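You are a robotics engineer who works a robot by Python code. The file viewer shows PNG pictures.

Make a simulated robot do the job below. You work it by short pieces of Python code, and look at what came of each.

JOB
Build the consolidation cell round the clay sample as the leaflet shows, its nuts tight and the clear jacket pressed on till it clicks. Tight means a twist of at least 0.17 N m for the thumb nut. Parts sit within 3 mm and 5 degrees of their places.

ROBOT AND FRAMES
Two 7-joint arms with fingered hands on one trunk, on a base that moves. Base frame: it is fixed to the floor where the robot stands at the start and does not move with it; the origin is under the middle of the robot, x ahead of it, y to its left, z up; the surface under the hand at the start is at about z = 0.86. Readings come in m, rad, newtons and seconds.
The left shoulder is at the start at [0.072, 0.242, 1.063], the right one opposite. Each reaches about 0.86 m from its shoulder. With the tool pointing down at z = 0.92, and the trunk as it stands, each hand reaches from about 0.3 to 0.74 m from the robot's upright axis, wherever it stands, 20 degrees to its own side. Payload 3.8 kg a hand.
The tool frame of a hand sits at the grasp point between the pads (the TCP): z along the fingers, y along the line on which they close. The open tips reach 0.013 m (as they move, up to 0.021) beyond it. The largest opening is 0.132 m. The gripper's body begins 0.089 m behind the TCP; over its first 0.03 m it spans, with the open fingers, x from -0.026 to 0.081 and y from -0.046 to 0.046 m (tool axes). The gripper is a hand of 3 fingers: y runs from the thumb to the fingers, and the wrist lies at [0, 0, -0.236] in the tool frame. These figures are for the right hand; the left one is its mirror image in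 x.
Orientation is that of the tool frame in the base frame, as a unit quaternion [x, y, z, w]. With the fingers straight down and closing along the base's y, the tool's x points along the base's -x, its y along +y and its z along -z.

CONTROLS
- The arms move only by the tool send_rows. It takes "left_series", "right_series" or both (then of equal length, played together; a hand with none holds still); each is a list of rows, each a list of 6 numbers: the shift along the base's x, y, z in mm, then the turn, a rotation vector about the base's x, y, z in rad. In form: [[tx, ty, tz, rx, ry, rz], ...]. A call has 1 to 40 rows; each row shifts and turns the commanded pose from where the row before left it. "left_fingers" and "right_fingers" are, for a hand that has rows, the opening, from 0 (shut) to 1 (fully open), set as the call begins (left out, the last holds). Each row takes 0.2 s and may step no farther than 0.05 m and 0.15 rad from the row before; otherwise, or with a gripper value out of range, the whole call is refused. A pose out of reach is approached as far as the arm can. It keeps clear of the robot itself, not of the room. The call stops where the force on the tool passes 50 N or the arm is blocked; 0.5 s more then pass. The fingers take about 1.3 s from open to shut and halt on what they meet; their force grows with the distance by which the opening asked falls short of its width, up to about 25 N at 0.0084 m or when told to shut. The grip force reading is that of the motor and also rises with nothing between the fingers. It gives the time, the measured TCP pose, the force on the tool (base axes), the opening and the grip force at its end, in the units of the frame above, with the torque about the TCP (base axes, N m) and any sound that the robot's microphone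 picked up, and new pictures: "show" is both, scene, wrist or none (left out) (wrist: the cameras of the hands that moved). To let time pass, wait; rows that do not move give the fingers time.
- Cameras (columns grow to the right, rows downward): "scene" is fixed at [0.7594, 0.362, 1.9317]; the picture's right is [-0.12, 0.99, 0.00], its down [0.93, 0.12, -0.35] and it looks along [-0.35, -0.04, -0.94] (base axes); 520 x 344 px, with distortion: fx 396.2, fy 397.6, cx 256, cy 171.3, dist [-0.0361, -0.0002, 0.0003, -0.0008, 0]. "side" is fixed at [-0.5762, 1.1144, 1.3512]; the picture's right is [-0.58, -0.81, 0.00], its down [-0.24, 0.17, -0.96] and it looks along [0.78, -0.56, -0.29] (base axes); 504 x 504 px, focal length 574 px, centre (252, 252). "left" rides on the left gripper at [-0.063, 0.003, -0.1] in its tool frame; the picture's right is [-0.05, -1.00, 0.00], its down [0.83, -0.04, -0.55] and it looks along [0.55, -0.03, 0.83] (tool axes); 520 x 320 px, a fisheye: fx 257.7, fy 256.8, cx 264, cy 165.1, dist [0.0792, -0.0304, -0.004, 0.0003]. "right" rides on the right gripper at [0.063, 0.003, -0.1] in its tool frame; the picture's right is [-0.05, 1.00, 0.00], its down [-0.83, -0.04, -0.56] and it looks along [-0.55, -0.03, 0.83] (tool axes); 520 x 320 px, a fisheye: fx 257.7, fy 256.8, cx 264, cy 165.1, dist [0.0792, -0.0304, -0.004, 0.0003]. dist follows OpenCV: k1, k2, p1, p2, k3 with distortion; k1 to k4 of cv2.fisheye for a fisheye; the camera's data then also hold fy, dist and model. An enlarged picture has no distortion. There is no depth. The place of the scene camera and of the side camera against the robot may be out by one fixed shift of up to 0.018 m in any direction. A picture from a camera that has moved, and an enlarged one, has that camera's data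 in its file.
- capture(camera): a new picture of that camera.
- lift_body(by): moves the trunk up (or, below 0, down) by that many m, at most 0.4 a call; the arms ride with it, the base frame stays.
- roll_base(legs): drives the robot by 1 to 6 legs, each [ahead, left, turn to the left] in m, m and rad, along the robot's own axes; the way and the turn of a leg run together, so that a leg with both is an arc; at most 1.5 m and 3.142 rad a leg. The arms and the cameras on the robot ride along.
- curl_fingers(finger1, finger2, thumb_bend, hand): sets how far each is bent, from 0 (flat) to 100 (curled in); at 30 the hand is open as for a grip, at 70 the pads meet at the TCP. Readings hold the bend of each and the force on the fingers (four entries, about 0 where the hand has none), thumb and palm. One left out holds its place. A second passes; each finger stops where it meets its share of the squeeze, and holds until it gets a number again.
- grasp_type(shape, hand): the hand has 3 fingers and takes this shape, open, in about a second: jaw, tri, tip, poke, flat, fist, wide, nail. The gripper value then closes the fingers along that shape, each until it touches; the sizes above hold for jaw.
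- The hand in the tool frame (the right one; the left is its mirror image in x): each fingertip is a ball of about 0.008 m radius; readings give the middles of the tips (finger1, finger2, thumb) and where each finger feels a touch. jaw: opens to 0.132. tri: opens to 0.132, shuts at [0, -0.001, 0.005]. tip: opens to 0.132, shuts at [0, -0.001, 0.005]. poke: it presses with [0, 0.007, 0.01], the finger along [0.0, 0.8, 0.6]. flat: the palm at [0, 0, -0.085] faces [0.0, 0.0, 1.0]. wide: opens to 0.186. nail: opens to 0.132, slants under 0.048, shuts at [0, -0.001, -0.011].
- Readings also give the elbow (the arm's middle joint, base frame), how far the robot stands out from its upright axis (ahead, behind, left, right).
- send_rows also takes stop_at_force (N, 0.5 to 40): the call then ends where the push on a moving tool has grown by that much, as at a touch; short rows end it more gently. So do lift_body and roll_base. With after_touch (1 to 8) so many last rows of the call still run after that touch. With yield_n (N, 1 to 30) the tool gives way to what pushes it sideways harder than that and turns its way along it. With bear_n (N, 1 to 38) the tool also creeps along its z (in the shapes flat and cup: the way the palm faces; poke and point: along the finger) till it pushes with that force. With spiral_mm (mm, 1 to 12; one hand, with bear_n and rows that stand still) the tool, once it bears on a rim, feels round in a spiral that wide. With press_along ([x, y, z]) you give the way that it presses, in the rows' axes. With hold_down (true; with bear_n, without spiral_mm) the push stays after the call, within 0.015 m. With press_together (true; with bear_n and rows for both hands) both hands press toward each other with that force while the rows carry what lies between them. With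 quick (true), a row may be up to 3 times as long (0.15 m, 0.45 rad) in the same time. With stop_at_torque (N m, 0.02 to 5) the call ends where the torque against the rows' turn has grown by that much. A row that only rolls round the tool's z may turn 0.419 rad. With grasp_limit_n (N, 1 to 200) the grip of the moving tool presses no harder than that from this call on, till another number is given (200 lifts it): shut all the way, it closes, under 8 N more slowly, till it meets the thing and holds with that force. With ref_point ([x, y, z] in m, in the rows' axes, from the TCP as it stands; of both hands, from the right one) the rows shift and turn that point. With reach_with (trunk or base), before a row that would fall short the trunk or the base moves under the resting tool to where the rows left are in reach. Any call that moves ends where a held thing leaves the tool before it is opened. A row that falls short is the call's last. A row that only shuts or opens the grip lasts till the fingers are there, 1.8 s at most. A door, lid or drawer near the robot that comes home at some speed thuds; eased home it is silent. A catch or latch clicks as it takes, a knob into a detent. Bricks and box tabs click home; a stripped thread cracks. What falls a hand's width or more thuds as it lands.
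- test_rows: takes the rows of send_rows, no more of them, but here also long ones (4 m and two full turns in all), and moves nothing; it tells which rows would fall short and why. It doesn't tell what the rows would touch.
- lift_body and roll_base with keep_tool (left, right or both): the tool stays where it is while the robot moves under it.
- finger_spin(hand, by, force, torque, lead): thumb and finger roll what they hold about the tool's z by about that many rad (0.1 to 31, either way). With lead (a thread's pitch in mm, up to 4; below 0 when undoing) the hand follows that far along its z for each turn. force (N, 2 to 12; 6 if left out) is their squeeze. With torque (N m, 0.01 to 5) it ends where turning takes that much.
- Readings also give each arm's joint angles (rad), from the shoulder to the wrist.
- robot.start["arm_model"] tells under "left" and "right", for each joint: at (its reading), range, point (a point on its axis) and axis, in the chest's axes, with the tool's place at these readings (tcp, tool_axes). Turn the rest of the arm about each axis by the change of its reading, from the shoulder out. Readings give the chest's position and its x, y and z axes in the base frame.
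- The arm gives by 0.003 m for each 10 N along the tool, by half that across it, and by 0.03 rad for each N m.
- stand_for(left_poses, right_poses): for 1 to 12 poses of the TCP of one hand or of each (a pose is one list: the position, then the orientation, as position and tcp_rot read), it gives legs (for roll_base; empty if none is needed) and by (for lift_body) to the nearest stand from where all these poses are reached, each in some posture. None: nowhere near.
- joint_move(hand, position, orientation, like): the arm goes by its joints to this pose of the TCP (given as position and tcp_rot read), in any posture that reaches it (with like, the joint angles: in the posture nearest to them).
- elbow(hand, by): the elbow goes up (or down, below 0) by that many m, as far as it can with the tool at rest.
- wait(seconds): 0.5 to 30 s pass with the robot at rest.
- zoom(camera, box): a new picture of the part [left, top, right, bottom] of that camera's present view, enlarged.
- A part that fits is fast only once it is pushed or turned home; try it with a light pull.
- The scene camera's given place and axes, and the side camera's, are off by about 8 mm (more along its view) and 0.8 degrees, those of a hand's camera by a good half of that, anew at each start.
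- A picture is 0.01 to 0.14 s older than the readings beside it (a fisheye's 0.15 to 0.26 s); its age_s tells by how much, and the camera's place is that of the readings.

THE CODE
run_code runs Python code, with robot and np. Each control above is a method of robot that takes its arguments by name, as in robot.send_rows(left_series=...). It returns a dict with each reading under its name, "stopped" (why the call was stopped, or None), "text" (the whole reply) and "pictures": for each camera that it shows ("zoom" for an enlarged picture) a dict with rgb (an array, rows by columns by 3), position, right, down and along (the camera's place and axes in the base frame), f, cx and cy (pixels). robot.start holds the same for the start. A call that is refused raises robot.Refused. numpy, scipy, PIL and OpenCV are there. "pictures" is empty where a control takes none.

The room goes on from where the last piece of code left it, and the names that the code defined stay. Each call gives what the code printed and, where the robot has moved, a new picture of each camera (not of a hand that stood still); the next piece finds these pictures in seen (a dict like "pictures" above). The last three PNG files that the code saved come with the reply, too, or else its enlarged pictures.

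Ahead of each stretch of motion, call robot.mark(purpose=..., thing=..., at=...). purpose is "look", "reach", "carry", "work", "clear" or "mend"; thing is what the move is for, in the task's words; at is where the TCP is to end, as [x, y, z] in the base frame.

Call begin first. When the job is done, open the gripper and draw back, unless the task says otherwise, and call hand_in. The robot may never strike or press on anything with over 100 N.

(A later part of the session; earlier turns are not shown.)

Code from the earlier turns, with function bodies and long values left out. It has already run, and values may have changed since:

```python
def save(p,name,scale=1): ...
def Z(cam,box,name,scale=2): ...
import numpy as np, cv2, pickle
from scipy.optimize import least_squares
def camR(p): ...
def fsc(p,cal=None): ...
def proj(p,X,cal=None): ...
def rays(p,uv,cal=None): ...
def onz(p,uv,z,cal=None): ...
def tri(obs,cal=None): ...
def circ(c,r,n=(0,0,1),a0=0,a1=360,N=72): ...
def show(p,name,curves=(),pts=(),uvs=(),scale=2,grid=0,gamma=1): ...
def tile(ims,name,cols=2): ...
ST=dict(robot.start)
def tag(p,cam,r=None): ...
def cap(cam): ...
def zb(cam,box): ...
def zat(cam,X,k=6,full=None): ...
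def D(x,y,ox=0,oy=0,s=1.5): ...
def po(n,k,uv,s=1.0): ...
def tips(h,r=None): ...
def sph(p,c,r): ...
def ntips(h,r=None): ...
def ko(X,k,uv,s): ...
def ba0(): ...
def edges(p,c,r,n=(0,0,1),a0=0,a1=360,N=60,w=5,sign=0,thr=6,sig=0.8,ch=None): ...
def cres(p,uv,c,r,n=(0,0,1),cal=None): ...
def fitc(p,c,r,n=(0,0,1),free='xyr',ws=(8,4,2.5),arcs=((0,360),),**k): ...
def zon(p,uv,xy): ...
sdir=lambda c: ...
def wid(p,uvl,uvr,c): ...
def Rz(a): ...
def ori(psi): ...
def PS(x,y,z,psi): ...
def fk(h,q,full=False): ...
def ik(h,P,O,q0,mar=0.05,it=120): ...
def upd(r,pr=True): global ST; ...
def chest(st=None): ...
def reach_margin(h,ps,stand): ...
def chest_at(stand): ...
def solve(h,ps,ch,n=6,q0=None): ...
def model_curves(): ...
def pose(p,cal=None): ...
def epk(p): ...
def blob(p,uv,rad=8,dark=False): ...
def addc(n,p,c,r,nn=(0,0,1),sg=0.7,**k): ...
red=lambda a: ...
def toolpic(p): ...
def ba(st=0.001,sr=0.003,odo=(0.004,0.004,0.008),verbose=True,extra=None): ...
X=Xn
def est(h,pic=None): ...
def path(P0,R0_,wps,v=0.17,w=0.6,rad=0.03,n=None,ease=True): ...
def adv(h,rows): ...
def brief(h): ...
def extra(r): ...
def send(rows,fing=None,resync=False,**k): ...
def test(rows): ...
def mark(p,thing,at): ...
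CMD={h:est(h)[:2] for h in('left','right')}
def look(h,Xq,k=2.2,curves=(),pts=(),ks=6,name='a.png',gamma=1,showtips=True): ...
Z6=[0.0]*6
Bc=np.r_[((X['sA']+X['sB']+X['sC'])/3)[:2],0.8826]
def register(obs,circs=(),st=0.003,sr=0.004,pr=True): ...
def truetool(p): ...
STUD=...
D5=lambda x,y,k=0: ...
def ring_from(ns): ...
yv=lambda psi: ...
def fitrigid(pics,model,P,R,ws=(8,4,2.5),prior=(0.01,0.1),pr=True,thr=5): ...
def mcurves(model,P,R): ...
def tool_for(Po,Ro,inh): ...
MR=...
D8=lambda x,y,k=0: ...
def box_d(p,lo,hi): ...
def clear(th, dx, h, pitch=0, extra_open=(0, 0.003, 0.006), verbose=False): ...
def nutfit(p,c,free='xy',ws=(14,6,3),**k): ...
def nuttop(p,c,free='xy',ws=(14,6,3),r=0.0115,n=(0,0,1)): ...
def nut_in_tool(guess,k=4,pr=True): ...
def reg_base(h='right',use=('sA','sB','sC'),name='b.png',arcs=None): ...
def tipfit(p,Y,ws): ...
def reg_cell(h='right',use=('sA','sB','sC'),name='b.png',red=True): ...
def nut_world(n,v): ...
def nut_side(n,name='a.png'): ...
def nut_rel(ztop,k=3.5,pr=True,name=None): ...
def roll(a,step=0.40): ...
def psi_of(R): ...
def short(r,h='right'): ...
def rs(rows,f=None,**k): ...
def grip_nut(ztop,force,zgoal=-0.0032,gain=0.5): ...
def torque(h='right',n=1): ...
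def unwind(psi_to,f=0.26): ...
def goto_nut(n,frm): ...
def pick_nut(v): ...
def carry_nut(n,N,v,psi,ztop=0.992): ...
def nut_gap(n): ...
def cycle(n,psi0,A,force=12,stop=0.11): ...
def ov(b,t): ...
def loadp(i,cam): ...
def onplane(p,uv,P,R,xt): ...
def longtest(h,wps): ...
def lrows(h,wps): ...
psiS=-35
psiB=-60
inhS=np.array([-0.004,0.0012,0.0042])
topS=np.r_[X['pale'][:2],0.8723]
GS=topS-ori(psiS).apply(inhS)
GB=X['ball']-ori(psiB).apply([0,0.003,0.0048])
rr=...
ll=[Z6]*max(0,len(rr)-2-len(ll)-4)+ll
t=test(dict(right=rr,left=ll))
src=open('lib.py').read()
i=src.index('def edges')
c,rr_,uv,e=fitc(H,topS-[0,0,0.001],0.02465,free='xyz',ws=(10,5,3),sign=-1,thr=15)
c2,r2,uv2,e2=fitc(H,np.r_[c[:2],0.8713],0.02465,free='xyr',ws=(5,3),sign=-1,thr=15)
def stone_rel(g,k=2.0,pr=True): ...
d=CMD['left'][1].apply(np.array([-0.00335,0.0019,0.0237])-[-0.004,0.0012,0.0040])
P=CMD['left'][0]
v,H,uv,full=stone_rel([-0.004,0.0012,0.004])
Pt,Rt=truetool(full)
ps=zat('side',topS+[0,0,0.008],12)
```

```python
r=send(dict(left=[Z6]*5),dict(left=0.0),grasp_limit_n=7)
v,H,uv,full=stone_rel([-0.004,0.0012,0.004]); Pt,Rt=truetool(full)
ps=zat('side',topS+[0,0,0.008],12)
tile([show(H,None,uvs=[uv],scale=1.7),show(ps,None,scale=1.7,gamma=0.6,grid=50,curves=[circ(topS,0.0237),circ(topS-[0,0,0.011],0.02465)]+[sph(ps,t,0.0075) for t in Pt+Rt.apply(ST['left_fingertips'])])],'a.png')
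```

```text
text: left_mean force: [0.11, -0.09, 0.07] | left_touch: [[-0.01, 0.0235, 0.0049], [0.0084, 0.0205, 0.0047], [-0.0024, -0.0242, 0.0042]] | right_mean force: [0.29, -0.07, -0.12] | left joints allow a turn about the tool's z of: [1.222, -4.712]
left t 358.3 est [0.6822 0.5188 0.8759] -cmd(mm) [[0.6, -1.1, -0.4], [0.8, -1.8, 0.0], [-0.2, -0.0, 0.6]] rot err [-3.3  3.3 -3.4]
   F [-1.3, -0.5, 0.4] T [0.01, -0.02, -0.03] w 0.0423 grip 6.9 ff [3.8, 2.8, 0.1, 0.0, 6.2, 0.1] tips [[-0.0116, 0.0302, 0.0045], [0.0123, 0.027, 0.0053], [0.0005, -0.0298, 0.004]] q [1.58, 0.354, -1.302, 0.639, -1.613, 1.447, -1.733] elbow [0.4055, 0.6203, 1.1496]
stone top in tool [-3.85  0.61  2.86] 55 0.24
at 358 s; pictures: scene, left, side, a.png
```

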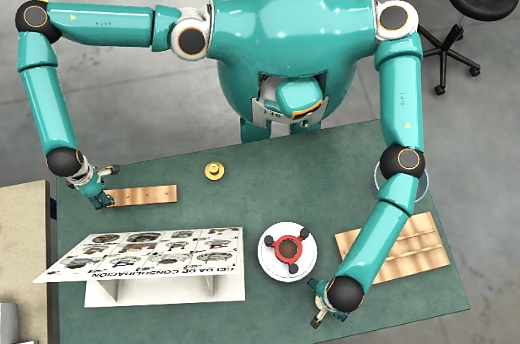

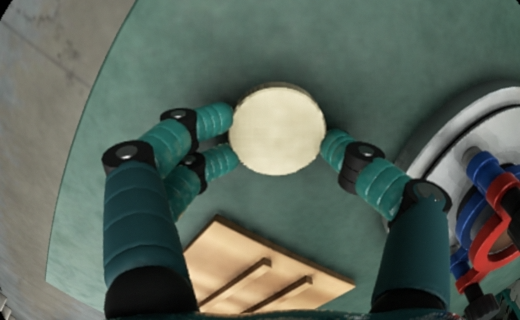

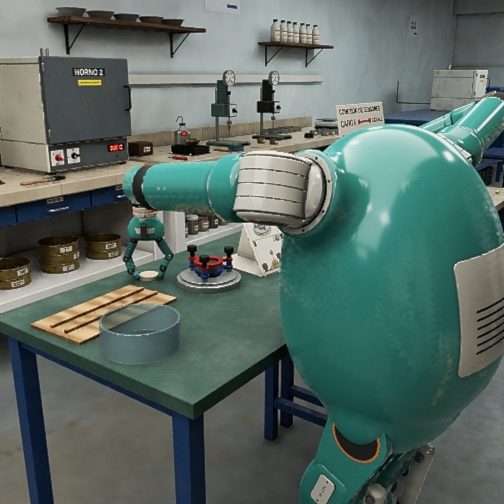

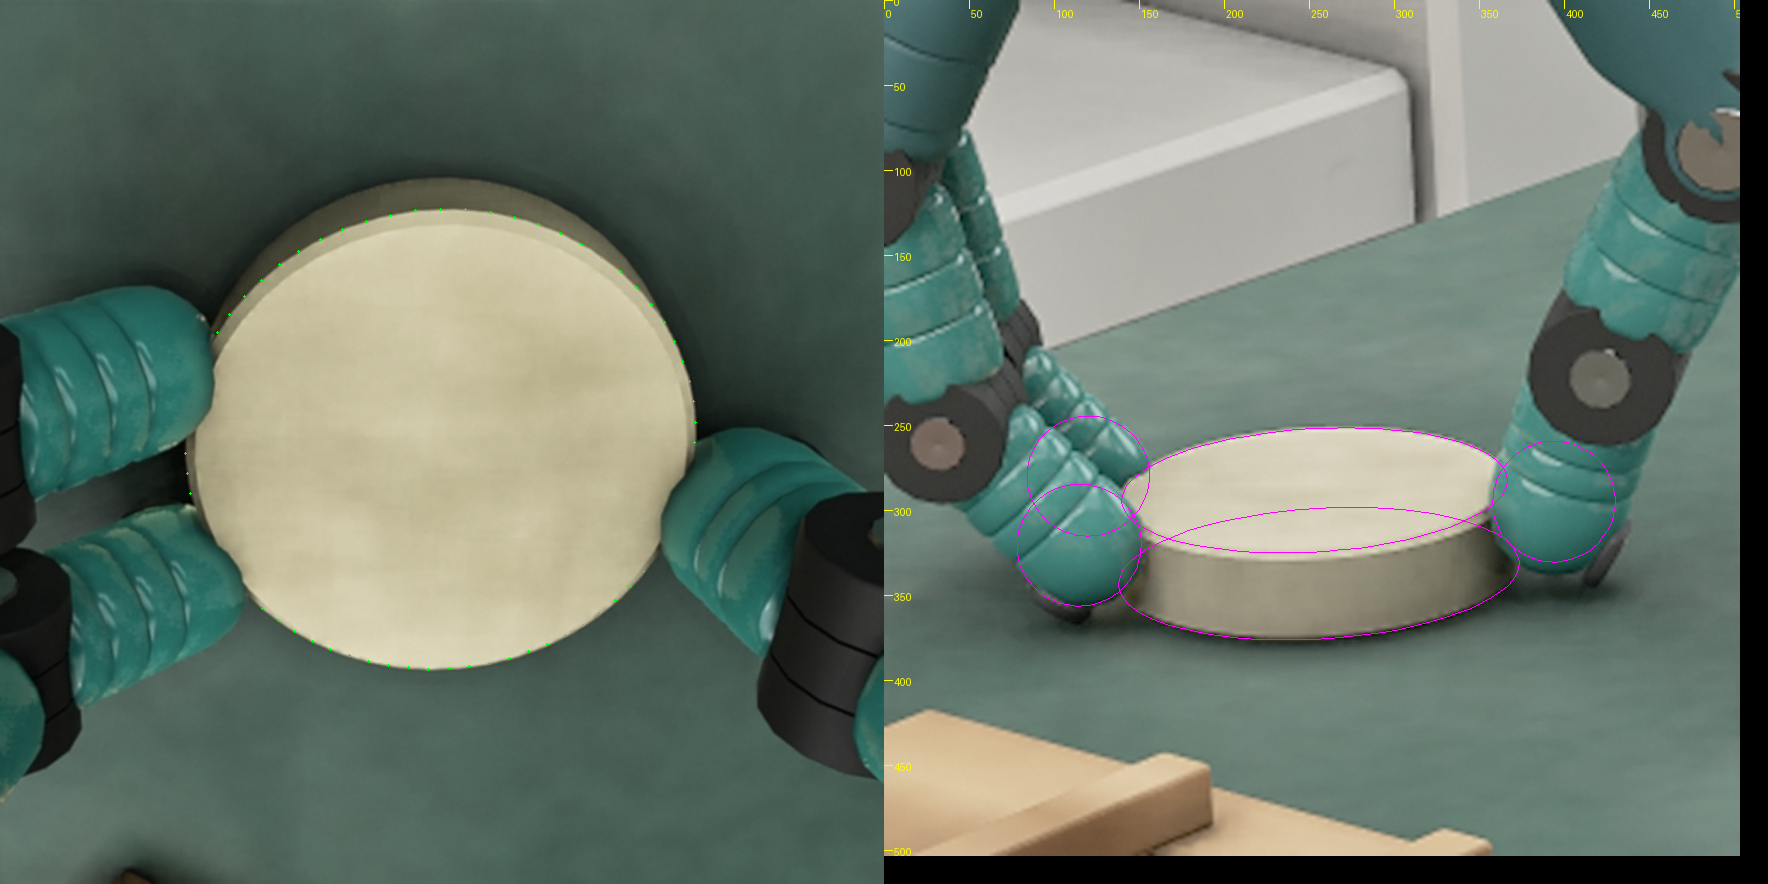

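```python
vS=v.copy(); P=CMD['left'][0]
G=np.r_[Bc[:2],0.9186+0.010+0.012]-ori(psiS).apply(vS)+[-0.0003,0.0008,0]
rows=[[0,0,3,0,0,0],[0,0,8,0,0,0]]; P1=P+[0,0,0.011]
rows+=path(P1,CMD['left'][1],[([P[0]-0.002,P[1]-0.002,0.955],None),([P[0]-0.03,P[1]-0.028,0.985],None),([G[0],G[1],0.985],None),(G,None)],v=0.13,rad=0.012)+[Z6,Z6]
t=test(dict(left=rows)); assert 'every row' in t['text']
mark('carry','pale stone',G-[0,0,0.011]); r=send(dict(left=rows))
v,H,uv,full=stone_rel(vS)
Pt,Rt=reg_cell('left',use=())
cS=Pt+Rt.apply(v); print('stone top rel. to ring top centre',(cS-np.r_[Bc[:2],0.9186])*1000)
full=cap('left'); H=zat('left',np.r_[Bc[:2],0.925],1.5,full); ps=zat('side',np.r_[Bc[:2],0.93],11)
cur=[circ(cS-[0,0,0.001],0.0246),circ(cS-[0,0,0.011],0.0246),circ(np.r_[Bc[:2],0.9186],0.0255),circ(np.r_[Bc[:2],0.9186],0.0356)]
tile([show(H,None,curves=cur,scale=1.7,gamma=0.7),show(ps,None,scale=1.7,gamma=0.6,grid=50,curves=cur)],'a.png')
```

```text
test: every row is in reach
left fingertips at the last pose, as now bent (base frame): [[0.596, 0.428, 0.938], [0.574, 0.439, 0.938], [0.552, 0.386, 0.939]]
  text: left_mean force: [0.49, 0.03, -0.83] | left_touch: [[-0.0102, 0.0242, 0.0049], [0.0078, 0.0211, 0.0047], [-0.0023, -0.0239, 0.0035]] | right_mean force: [-0.13, 0.02, 0.23] | left joints allow a turn about the tool's z of: [1.745, -4.014]
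left t 361.8 est [0.5681 0.4094 0.9419] -cmd(mm) [[-0.2, -1.9, -1.4], [-1.0, -1.8, -1.1], [-0.8, -1.1, -2.1]] rot err [-2.8  3.2 -2.8]
   F [0.6, 0.0, 0.3] T [-0.02, -0.01, 0.04] w 0.0423 grip 6.7 ff [3.8, 2.4, 0.0, 0.1, 5.8, 0.0] tips [[-0.0116, 0.0302, 0.0045], [0.0123, 0.027, 0.0053], [0.0005, -0.0298, 0.004]] q [1.644, 0.497, -1.281, 1.388, -1.587, 1.546, -1.105] elbow [0.4015, 0.6594, 1.1853]
stone top in tool [-3.86  0.31  4.2 ] 37 0.49
registered [-0.6  0.9  0.1  1.3 -1.5 -0.3] res [] rms 0.27
tool [0.5675 0.411  0.9413] [-1.26 -0.01 -2.11] [-0.4  3.7 -2.9]
stone top rel. to ring top centre [-1.7423  0.5342 18.5362]
at 362 s; pictures: scene, left, side, a.png
```

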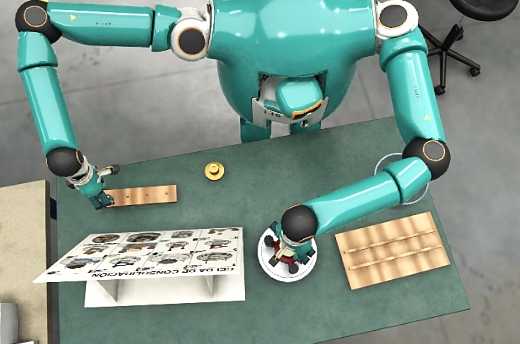

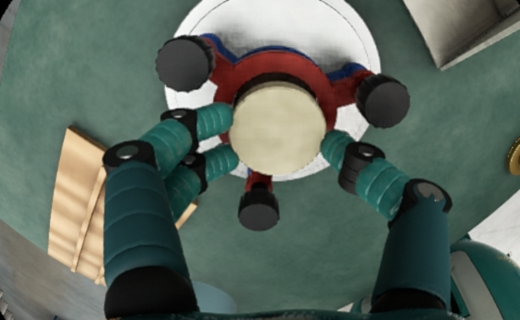

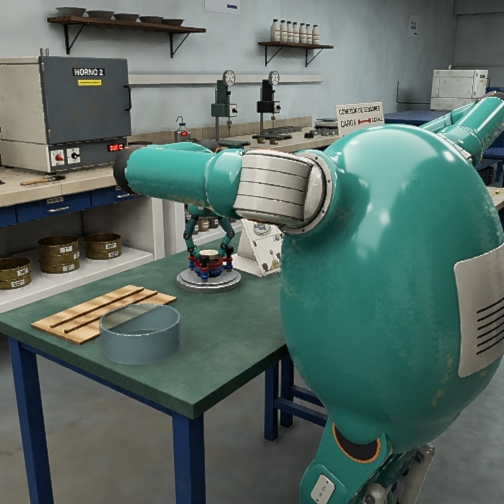

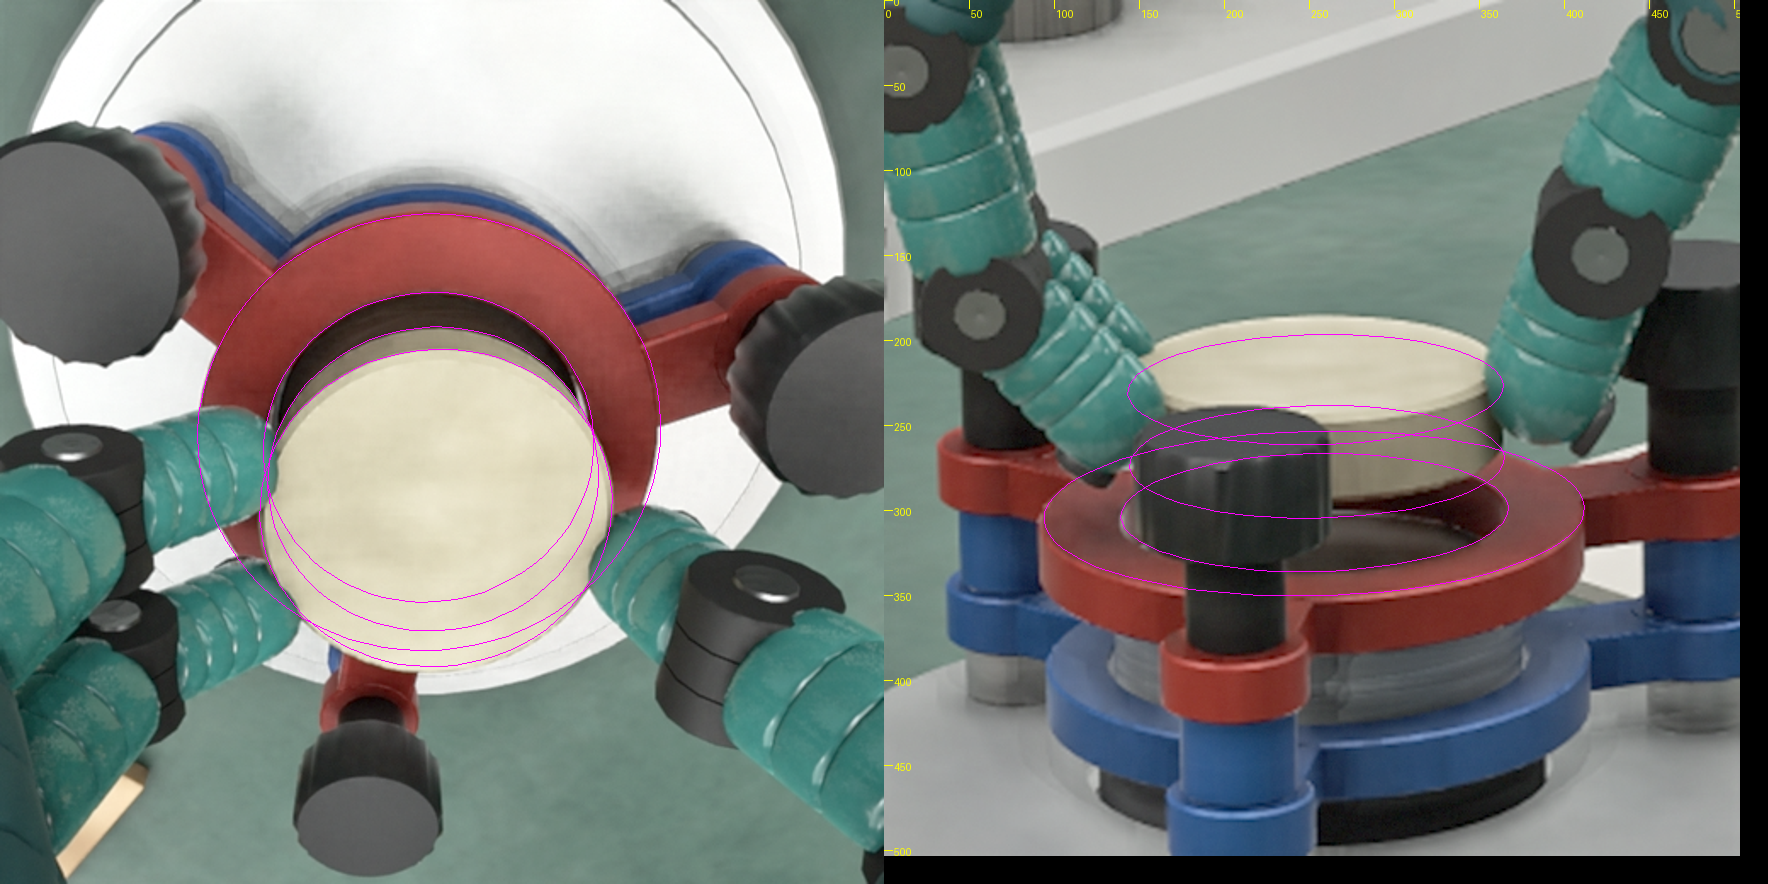

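```python
RT=np.r_[Bc[:2],0.9186]
def stone_fit(g,name='a.png',bottom=True):
    full=cap('left'); H=zat('left',g,2.2,full); ps=zat('side',np.r_[Bc[:2],0.925],14)
    P=np.array(g,float); nv=np.zeros(2)
    for w in(12,6,3,3):
        n=np.r_[nv,1]; n/=np.linalg.norm(n); E=[]
        def add(p,dz,r,arcs,**k):
            for a0,a1 in arcs:
                uv=edges(p,P-dz*n,r,n,a0,a1,N=max(6,int((a1-a0)/4)),w=w,**k)
                if len(uv)>3: E.append((p,uv,dz,r))
        # arcs in the circle's own angle: find the offset of angle 0
        a_off=np.degrees(np.arctan2(*(circ(P,0.02,n,0,1,2)[0]-P)[[1,0]])); d=(circ(P,0.02,n,0,90,2)[1]-P); sg=np.sign(np.sin(np.radians(np.degrees(np.arctan2(d[1],d[0]))-a_off)))
        A=lambda a,b:tuple(sorted((sg*(a-a_off),sg*(b-a_off))))
        add(H,0.001,0.0246,[A(-95,15)],sign=-1,thr=10); add(H,0.001,0.0246,[A(95,205)],sign=0,thr=8)
        if bottom: add(H,0.011,0.0246,[A(-75,5)],sign=-1,thr=8)
        add(ps,0.0,0.0236,[A(-75,15)],sign=-1,thr=10); add(ps,0.001,0.0246,[A(160,205)],sign=-1,thr=10)
        if bottom: add(ps,0.011,0.0246,[A(160,205)],sign=-1,thr=6)
        def res(x):
            n=np.r_[x[3:],1]; n/=np.linalg.norm(n)
            return np.concatenate([cres(p,uv,x[:3]-dz*n,r,n) for p,uv,dz,r in E]+[x[3:]/0.01])
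        s=least_squares(res,np.r_[P,nv],x_scale=[1e-3]*3+[1e-2]*2,loss='cauchy',f_scale=max(0.6,w/4)); P=s.x[:3]; nv=s.x[3:]
    print('stone top rel ring top',((P-RT)*1000).round(2),'tilt',np.degrees(nv).round(2),'rms',np.sqrt(np.mean(s.fun**2)).round(2),len(s.fun))
    cur=[circ(P-0.001*n,0.0246,n),circ(P-0.011*n,0.0246,n),circ(RT,0.0255),circ(RT,0.0356)]
    tile([show(q,None,curves=cur,uvs=[uv for p,uv,_,_ in E if p is q],scale=1.7,gamma=0.7) for q in(H,ps)],name); return P,n
Ps_,n_=stone_fit(cS+[0.0008,-0.0005,0.002])
print(Rt.inv().apply(Ps_-Pt)*1000)
```

```text
stone top rel ring top [-1.2   0.46 20.58] tilt [ 0.72 -0.38] rms 0.77 119
[-4.3368  0.5638  2.1551]
at 362 s; pictures: a.png
```

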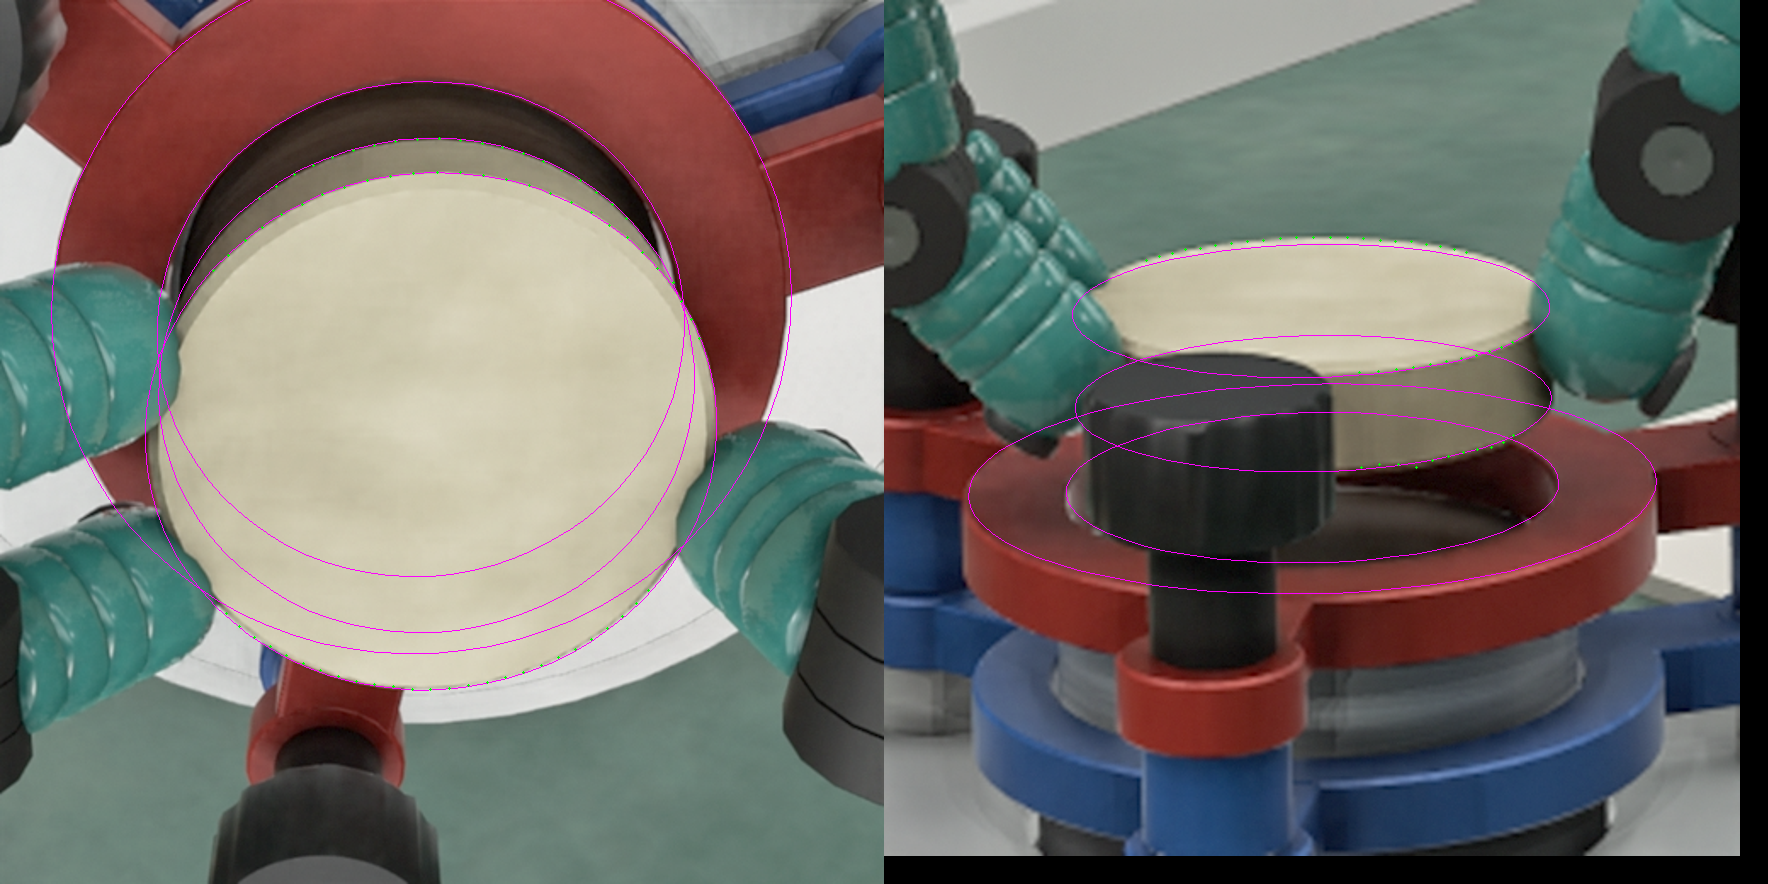

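```python
r=send(dict(left=[[0.7,-0.2,-2.5,0,0,0],[0.5,-0.2,-3.0,0,0,0],[0,0,-1.6,0,0,0],Z6,Z6]))
Pt,Rt=reg_cell('left',use=())
Ps_,n_=stone_fit(Pt+Rt.apply([-0.0043,0.0006,0.0022]))
print(Rt.inv().apply(Ps_-Pt)*1000)
```

```text
text: left_mean force: [-0.21, -0.13, -0.41] | left_touch: [[-0.011, 0.0248, 0.0053], [0.0084, 0.0211, 0.0047], [-0.0021, -0.0235, 0.0036]] | right_mean force: [0.5, -0.22, -0.11] | left joints allow a turn about the tool's z of: [1.745, -4.014]
left t 362.9 est [0.5697 0.4105 0.9351] -cmd(mm) [[-0.6, -0.8, -1.4], [-0.8, -0.7, -1.3], [0.6, 1.1, -1.2]] rot err [-3.5  2.9 -3.5]
   F [0.1, 0.4, 0.7] T [-0.01, 0.03, 0.01] w 0.0423 grip 6.9 ff [3.8, 2.4, 0.1, 0.0, 5.8, 0.1] tips [[-0.0116, 0.0302, 0.0045], [0.0123, 0.027, 0.0053], [0.0005, -0.0298, 0.004]] q [1.635, 0.49, -1.288, 1.375, -1.593, 1.538, -1.114] elbow [0.4022, 0.6578, 1.1829]
registered [-0.6 -0.8 -0.9  0.7  0.2  0.1] res [] rms 0.29
tool [0.5699 0.411  0.9343] [-0.04  0.41 -2.1 ] [-2.5  4.8 -4. ]
stone top rel ring top [ 1.25  0.4  13.85] tilt [ 0.8  -0.69] rms 1.16 119
[-4.4026  0.5245  1.7938]
at 363 s; pictures: scene, left, side, a.png
```

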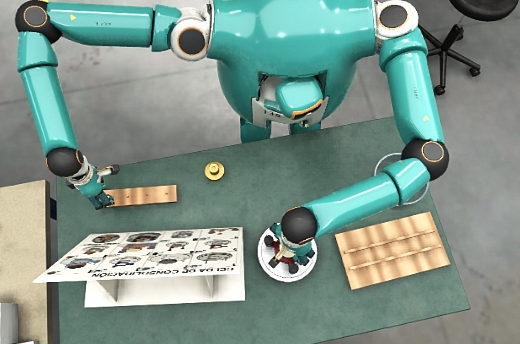

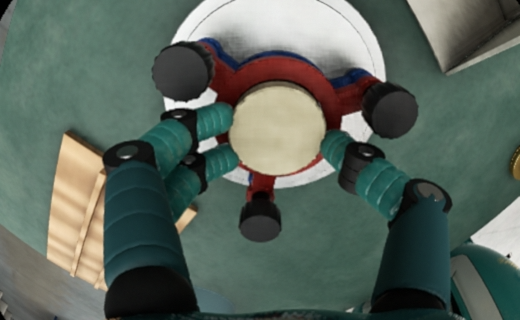

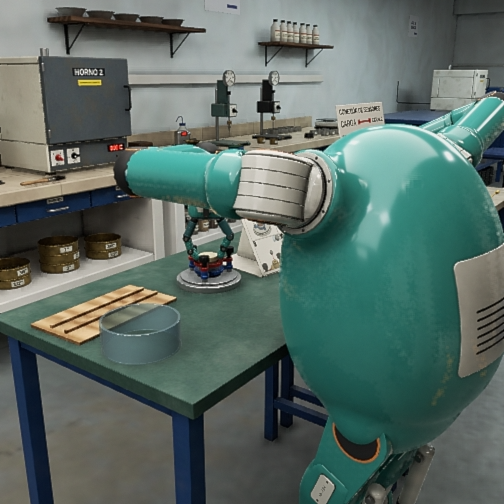

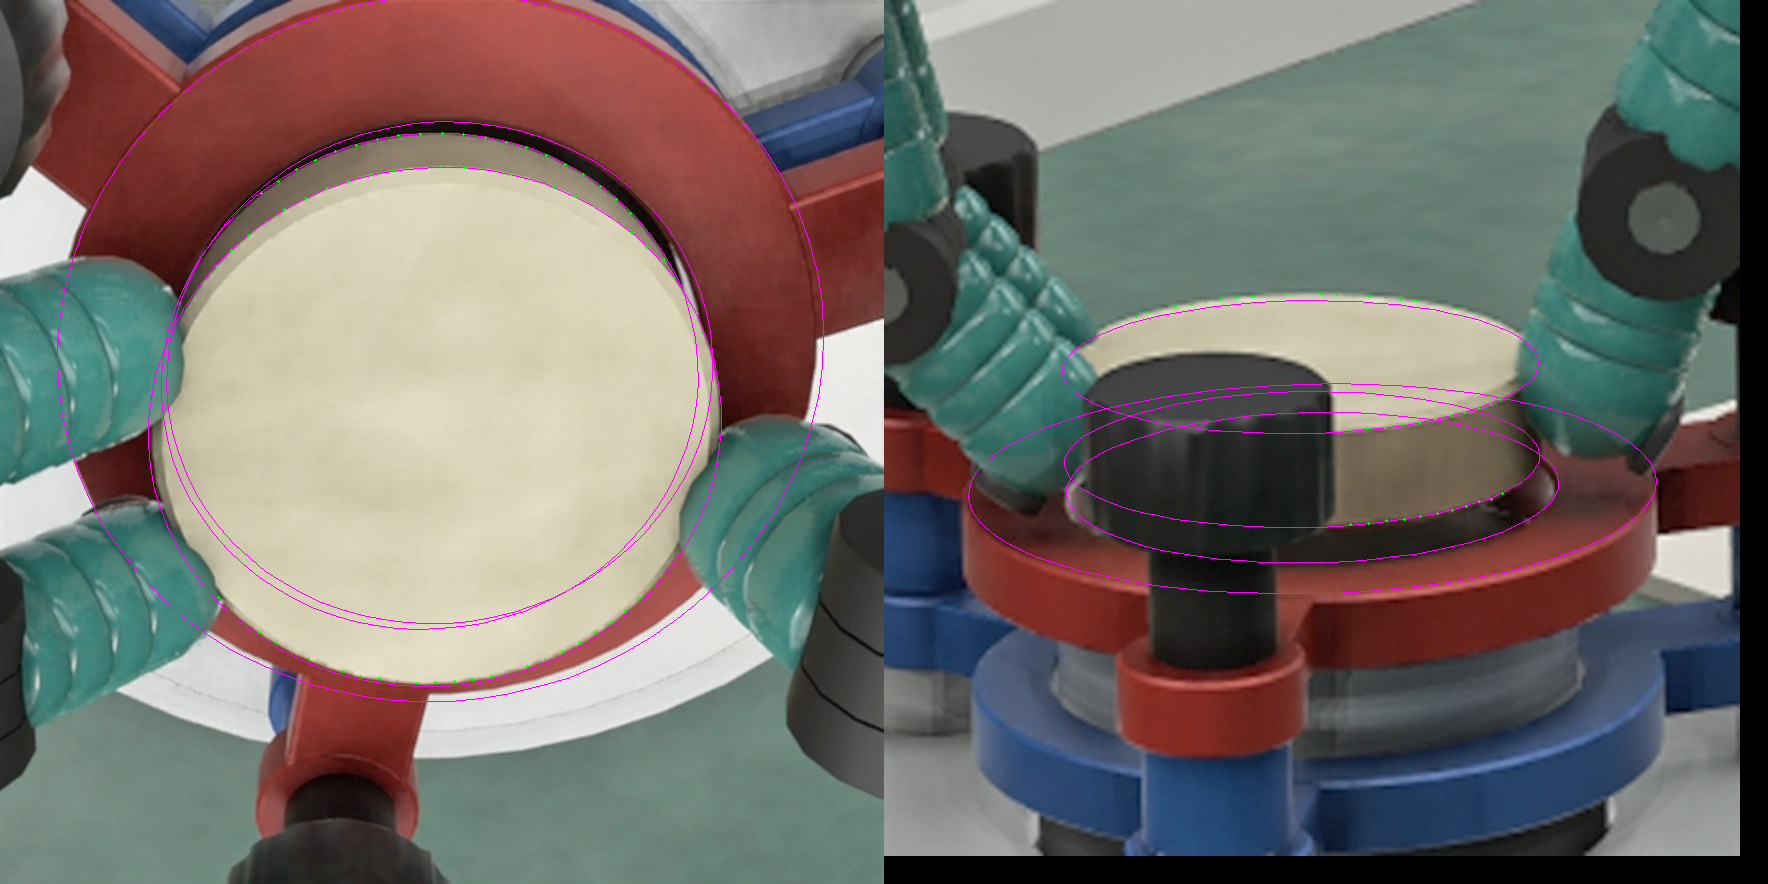

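```python
full=cap('left'); H=zat('left',RT,1.9,full); ps=zat('side',RT,14)
redch=lambda a:(a[...,0]-0.5*a[...,1]-0.5*a[...,2])*2
print(MR)
c1,r1,uv1,e1=fitc(H,RT,0.0256,free='xy',ws=(5,3),arcs=((-100,30),),sign=1,thr=10); print('inner',(c1-RT)*1000,len(uv1),e1)
c2,r2,uv2,e2=fitc(H,RT,0.0352,free='xyr',ws=(6,3),arcs=((0,12),(30,40),(100,122),(155,195),(228,248),(268,275)),sign=-1,thr=10,ch=redch); print('outer',(c2-RT)*1000,r2,len(uv2),e2)
tile([show(H,None,uvs=[uv1,uv2],scale=2,gamma=0.5,grid=50),show(ps,None,scale=2,gamma=0.5,grid=50)],'a.png')
```

```text
[(array([0.   , 0.   , 0.008]), 0.0356, {}), (array([0.   , 0.   , 0.008]), 0.0257, {}), (array([0.054, 0.   , 0.008]), 0.0093, {}), (array([-0.027 ,  0.0468,  0.008 ]), 0.0093, {}), (array([-0.027 , -0.0468,  0.008 ]), 0.0093, {}), (array([0.054, 0.   , 0.008]), 0.0039, {'sign': 1}), (array([-0.027 ,  0.0468,  0.008 ]), 0.0039, {'sign': 1}), (array([-0.027 , -0.0468,  0.008 ]), 0.0039, {'sign': 1})]
inner [0.2182 0.2086 0.    ] 19 0.47570782478943746
outer [ 0.9714 -0.032   0.    ] 0.035275289561940926 33 0.40738280848849606
at 363 s; pictures: none, as the robot has not moved
```

View /workdir/runs/start0/a.png

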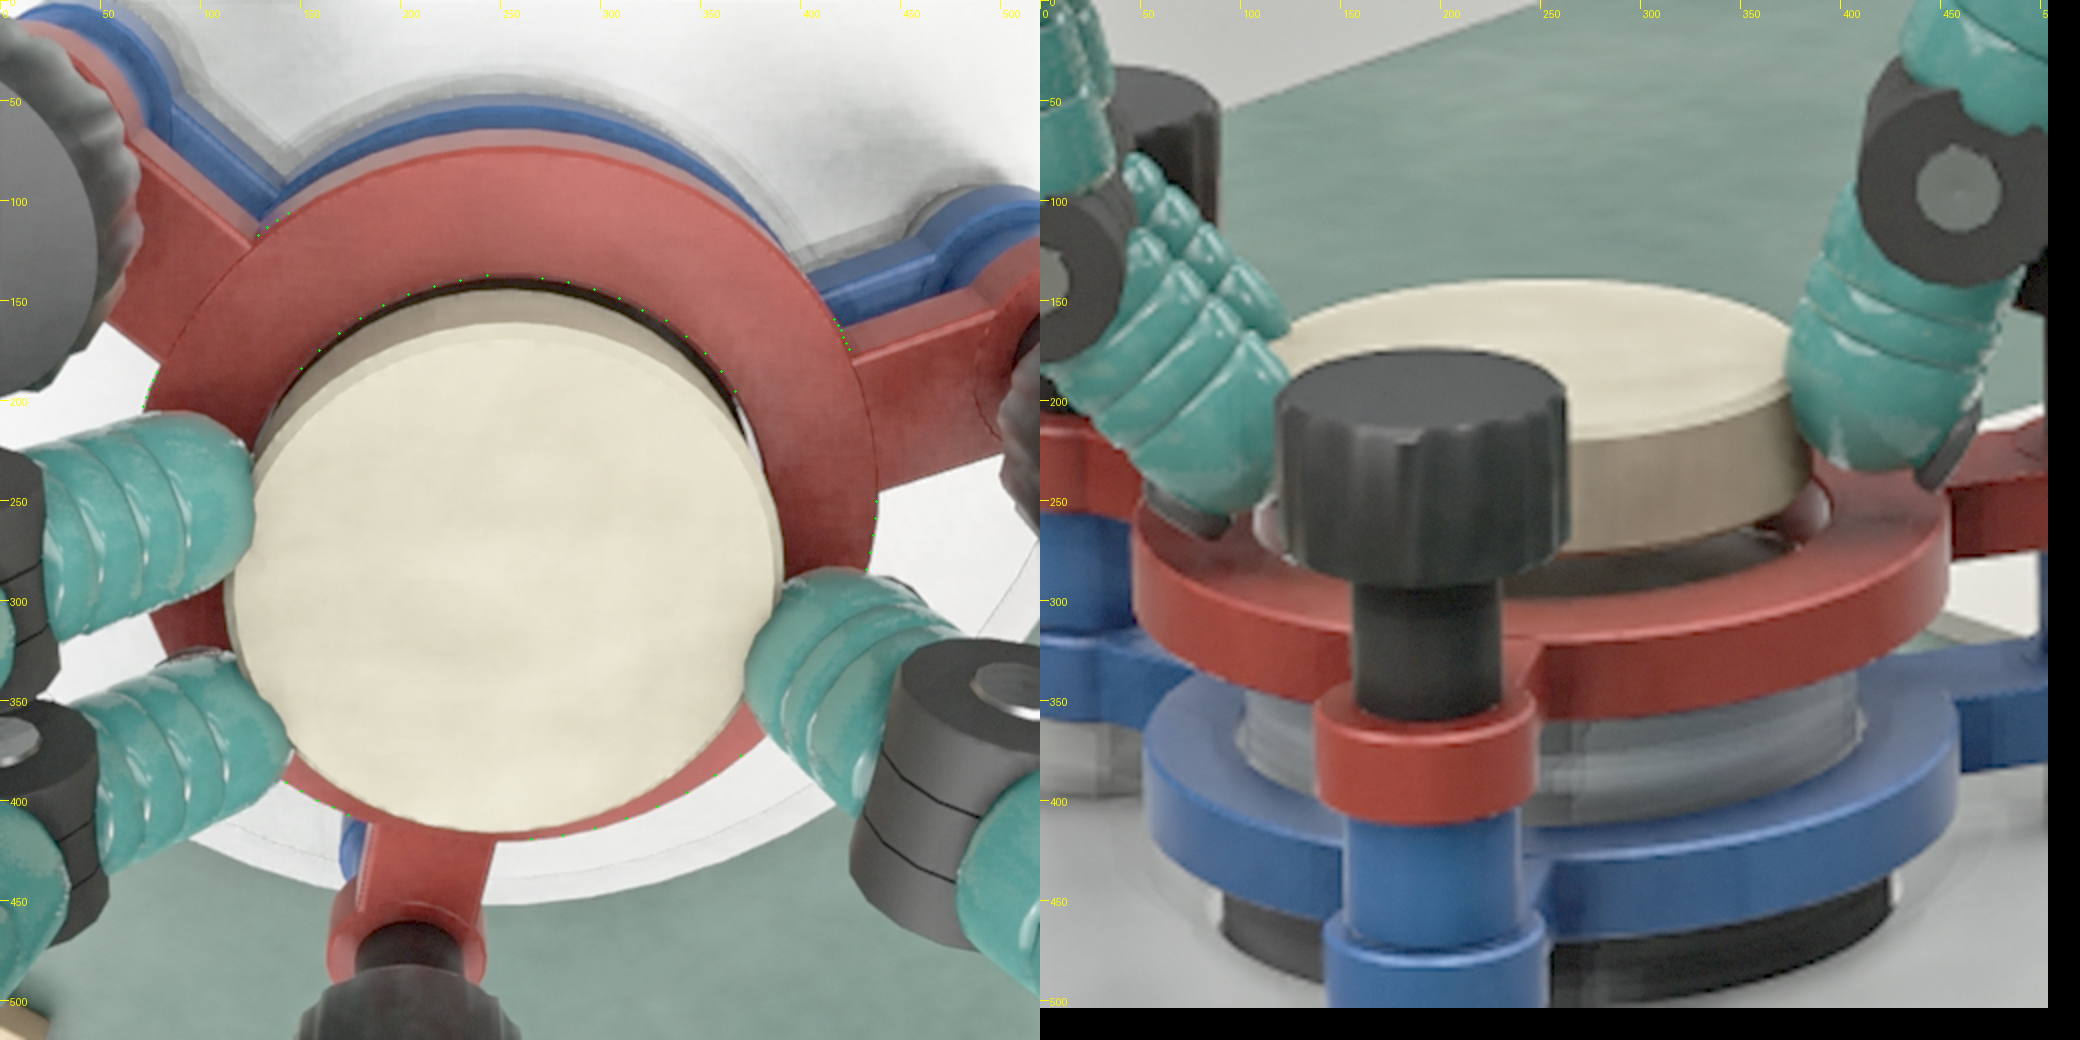

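```python
r=send(dict(left=[[-0.5,-0.45,-0.6,0,0,0],[0,0,-0.9,0,0,0],[0,0,-0.8,0,0,0],[0,0,-0.7,0,0,0],[0,0,-0.6,0,0,0],Z6,Z6]),stop_at_force=2.5)
Pt,Rt=reg_cell('left',use=())
Ps_,n_=stone_fit(Pt+Rt.apply([-0.0043,0.0006,0.002]),bottom=False)
print(Rt.inv().apply(Ps_-Pt)*1000)
```

```text
STOPPED: stopped in row 7 (left hand): the force on the tool changed by as much as was asked; the commanded pose now lies on the row's line, as far along as the tool got
  text: left_mean force: [0.68, 1.1, 2.33] | left_touch: [[-0.0099, 0.0206, 0.0045], [0.0097, 0.0186, 0.0052], [-0.0002, -0.0248, 0.0118]] | right_mean force: [-0.14, -0.14, -0.42] | left joints allow a turn about the tool's z of: [1.745, -4.189] | stopped in row 7 (left hand): the force on the tool changed by as much as was asked; the commanded pose now lies on the row's line, as far along as the tool got
left t 364.8 est [0.5708 0.4101 0.9328] -cmd(mm) [[1.6, -1.0, -0.1], [0.7, 0.5, 0.1], [1.6, 0.2, 0.1]] rot err [-4.   3.  -2.9]
   F [0.4, 0.8, 2.1] T [0.0, 0.02, 0.03] w 0.0356 grip 6.9 ff [2.7, 2.2, 0.0, 0.0, 4.5, 0.0] tips [[-0.0124, 0.026, 0.0046], [0.0117, 0.0233, 0.0044], [-0.0004, -0.0243, 0.0033]] q [1.632, 0.489, -1.29, 1.37, -1.595, 1.534, -1.117] elbow [0.4028, 0.6575, 1.182]
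registered [-0.8  0.5 -0.7  2.7 -2.   0.6] res [] rms 0.3
tool [0.5704 0.4111 0.9321] [-0.37  1.02 -0.68] [-1.5  2.8 -2.2]
stone top rel ring top [-0.83 -1.33  7.16] tilt [-5.47 -7.83] rms 1.96 82
[-3.3445 -2.4366  6.3569]
at 365 s; pictures: scene, left, side, a.png
```

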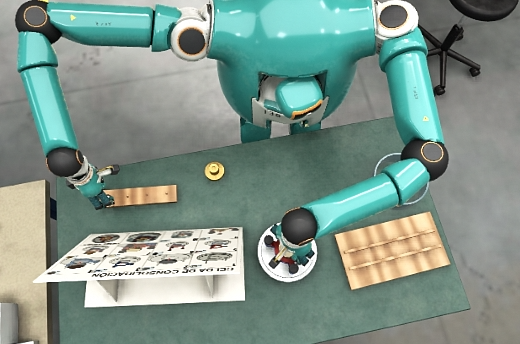

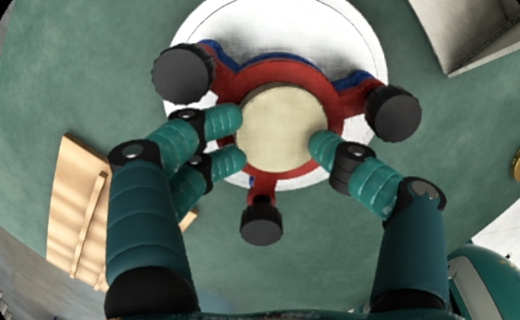

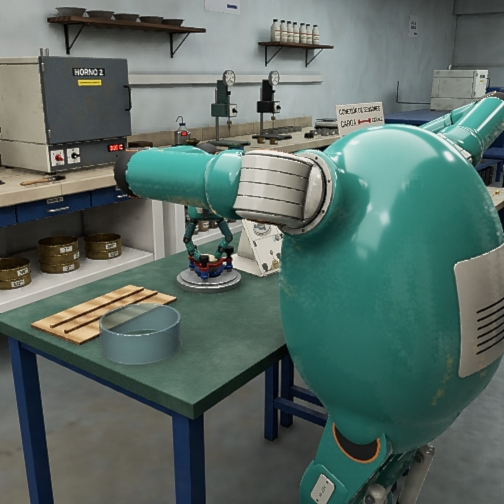

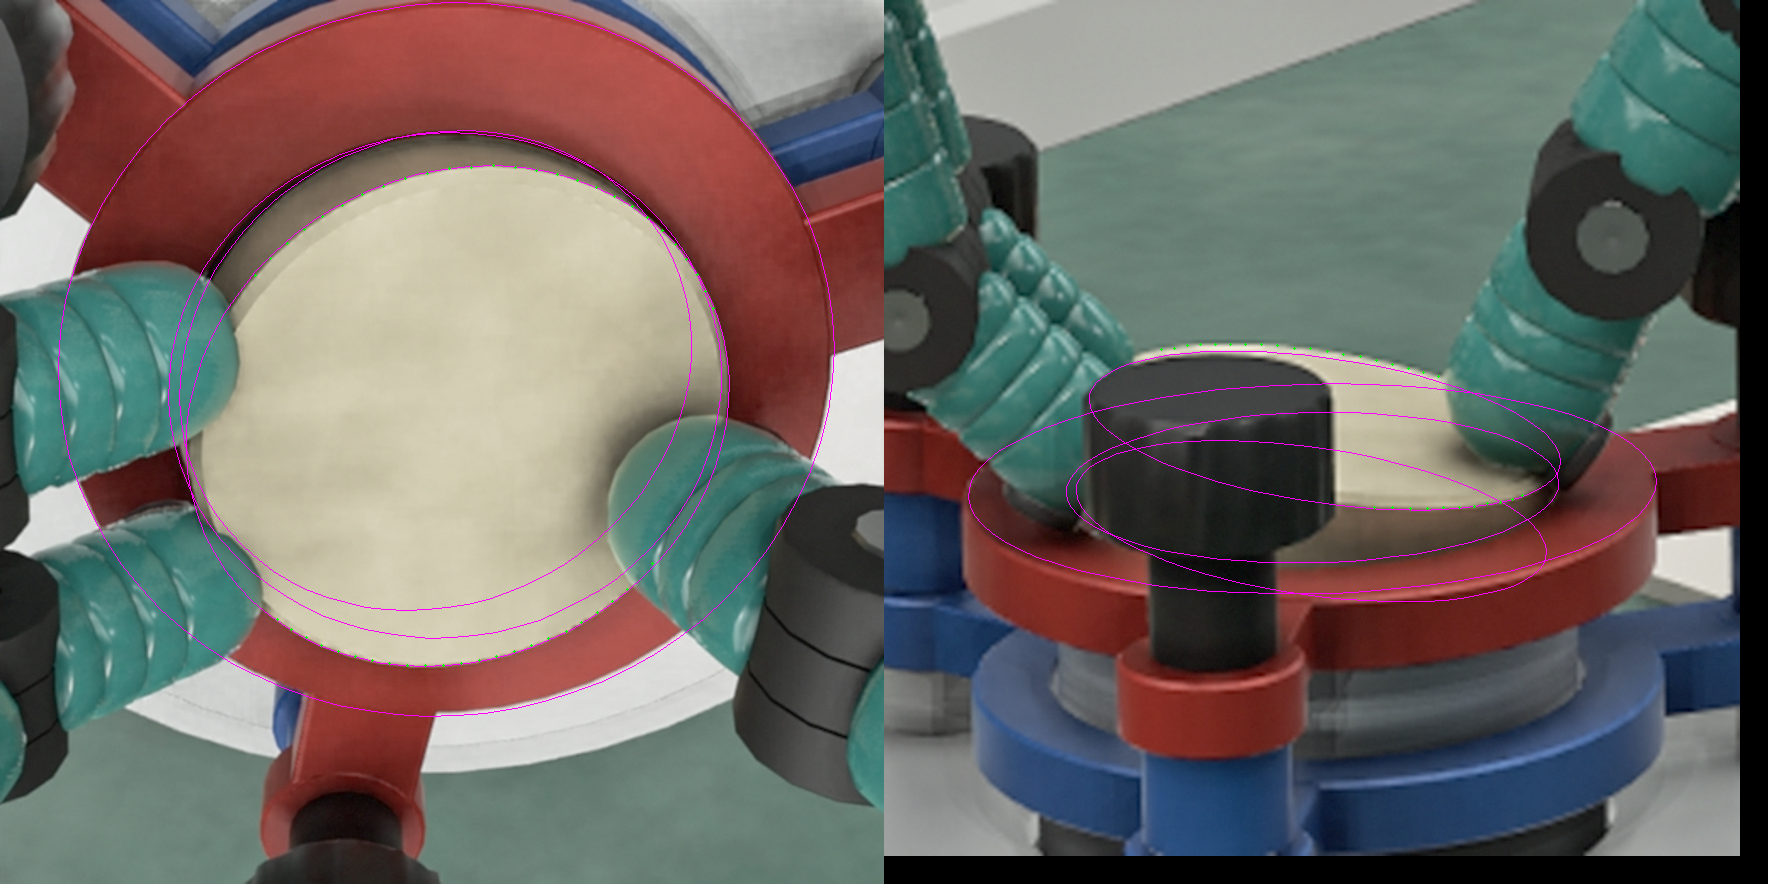

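```python
mark('clear','pale stone',CMD['left'][0]+[0,0,0.05])
r=send(dict(left=[[0,0,0.8,0,0,0],[0,0,0.7,0,0,0],Z6,Z6]),dict(left=0.39))
Pt,Rt=reg_cell('left',use=())
Ps_,n_=stone_fit(RT+[0.0004,0,0.004],bottom=False)
```

```text
text: left_mean force: [0.34, 0.13, -0.1] | right_mean force: [0.28, 0.6, -0.05] | left joints allow a turn about the tool's z of: [1.745, -4.189]
left t 366.5 est [0.5701 0.4095 0.9346] -cmd(mm) [[-0.8, -1.1, 0.4], [-0.6, -0.3, 0.7], [-0.7, -0.3, -0.3]] rot err [-3.9  3.  -2.8]
   F [0.8, -0.3, 0.4] T [0.03, 0.05, -0.02] w 0.0519 grip 0.0 ff [0.1, 0.0, 0.0, 0.0, 0.0, 0.0] tips [[-0.0117, 0.0322, 0.0045], [0.0123, 0.0329, 0.005], [0.0001, -0.0365, 0.0041]] q [1.635, 0.489, -1.288, 1.372, -1.595, 1.536, -1.115] elbow [0.4021, 0.6588, 1.1843]
registered [-0.3  0.6 -0.5  2.8 -2.8  0.5] res [] rms 0.3
tool [0.5701 0.4106 0.9335] [-0.69  0.57 -0.83] [-1.1  2.  -2.2]
stone top rel ring top [0.54 0.38 3.6 ] tilt [-0.02  0.56] rms 0.64 76
at 367 s; pictures: scene, left, side, a.png
```

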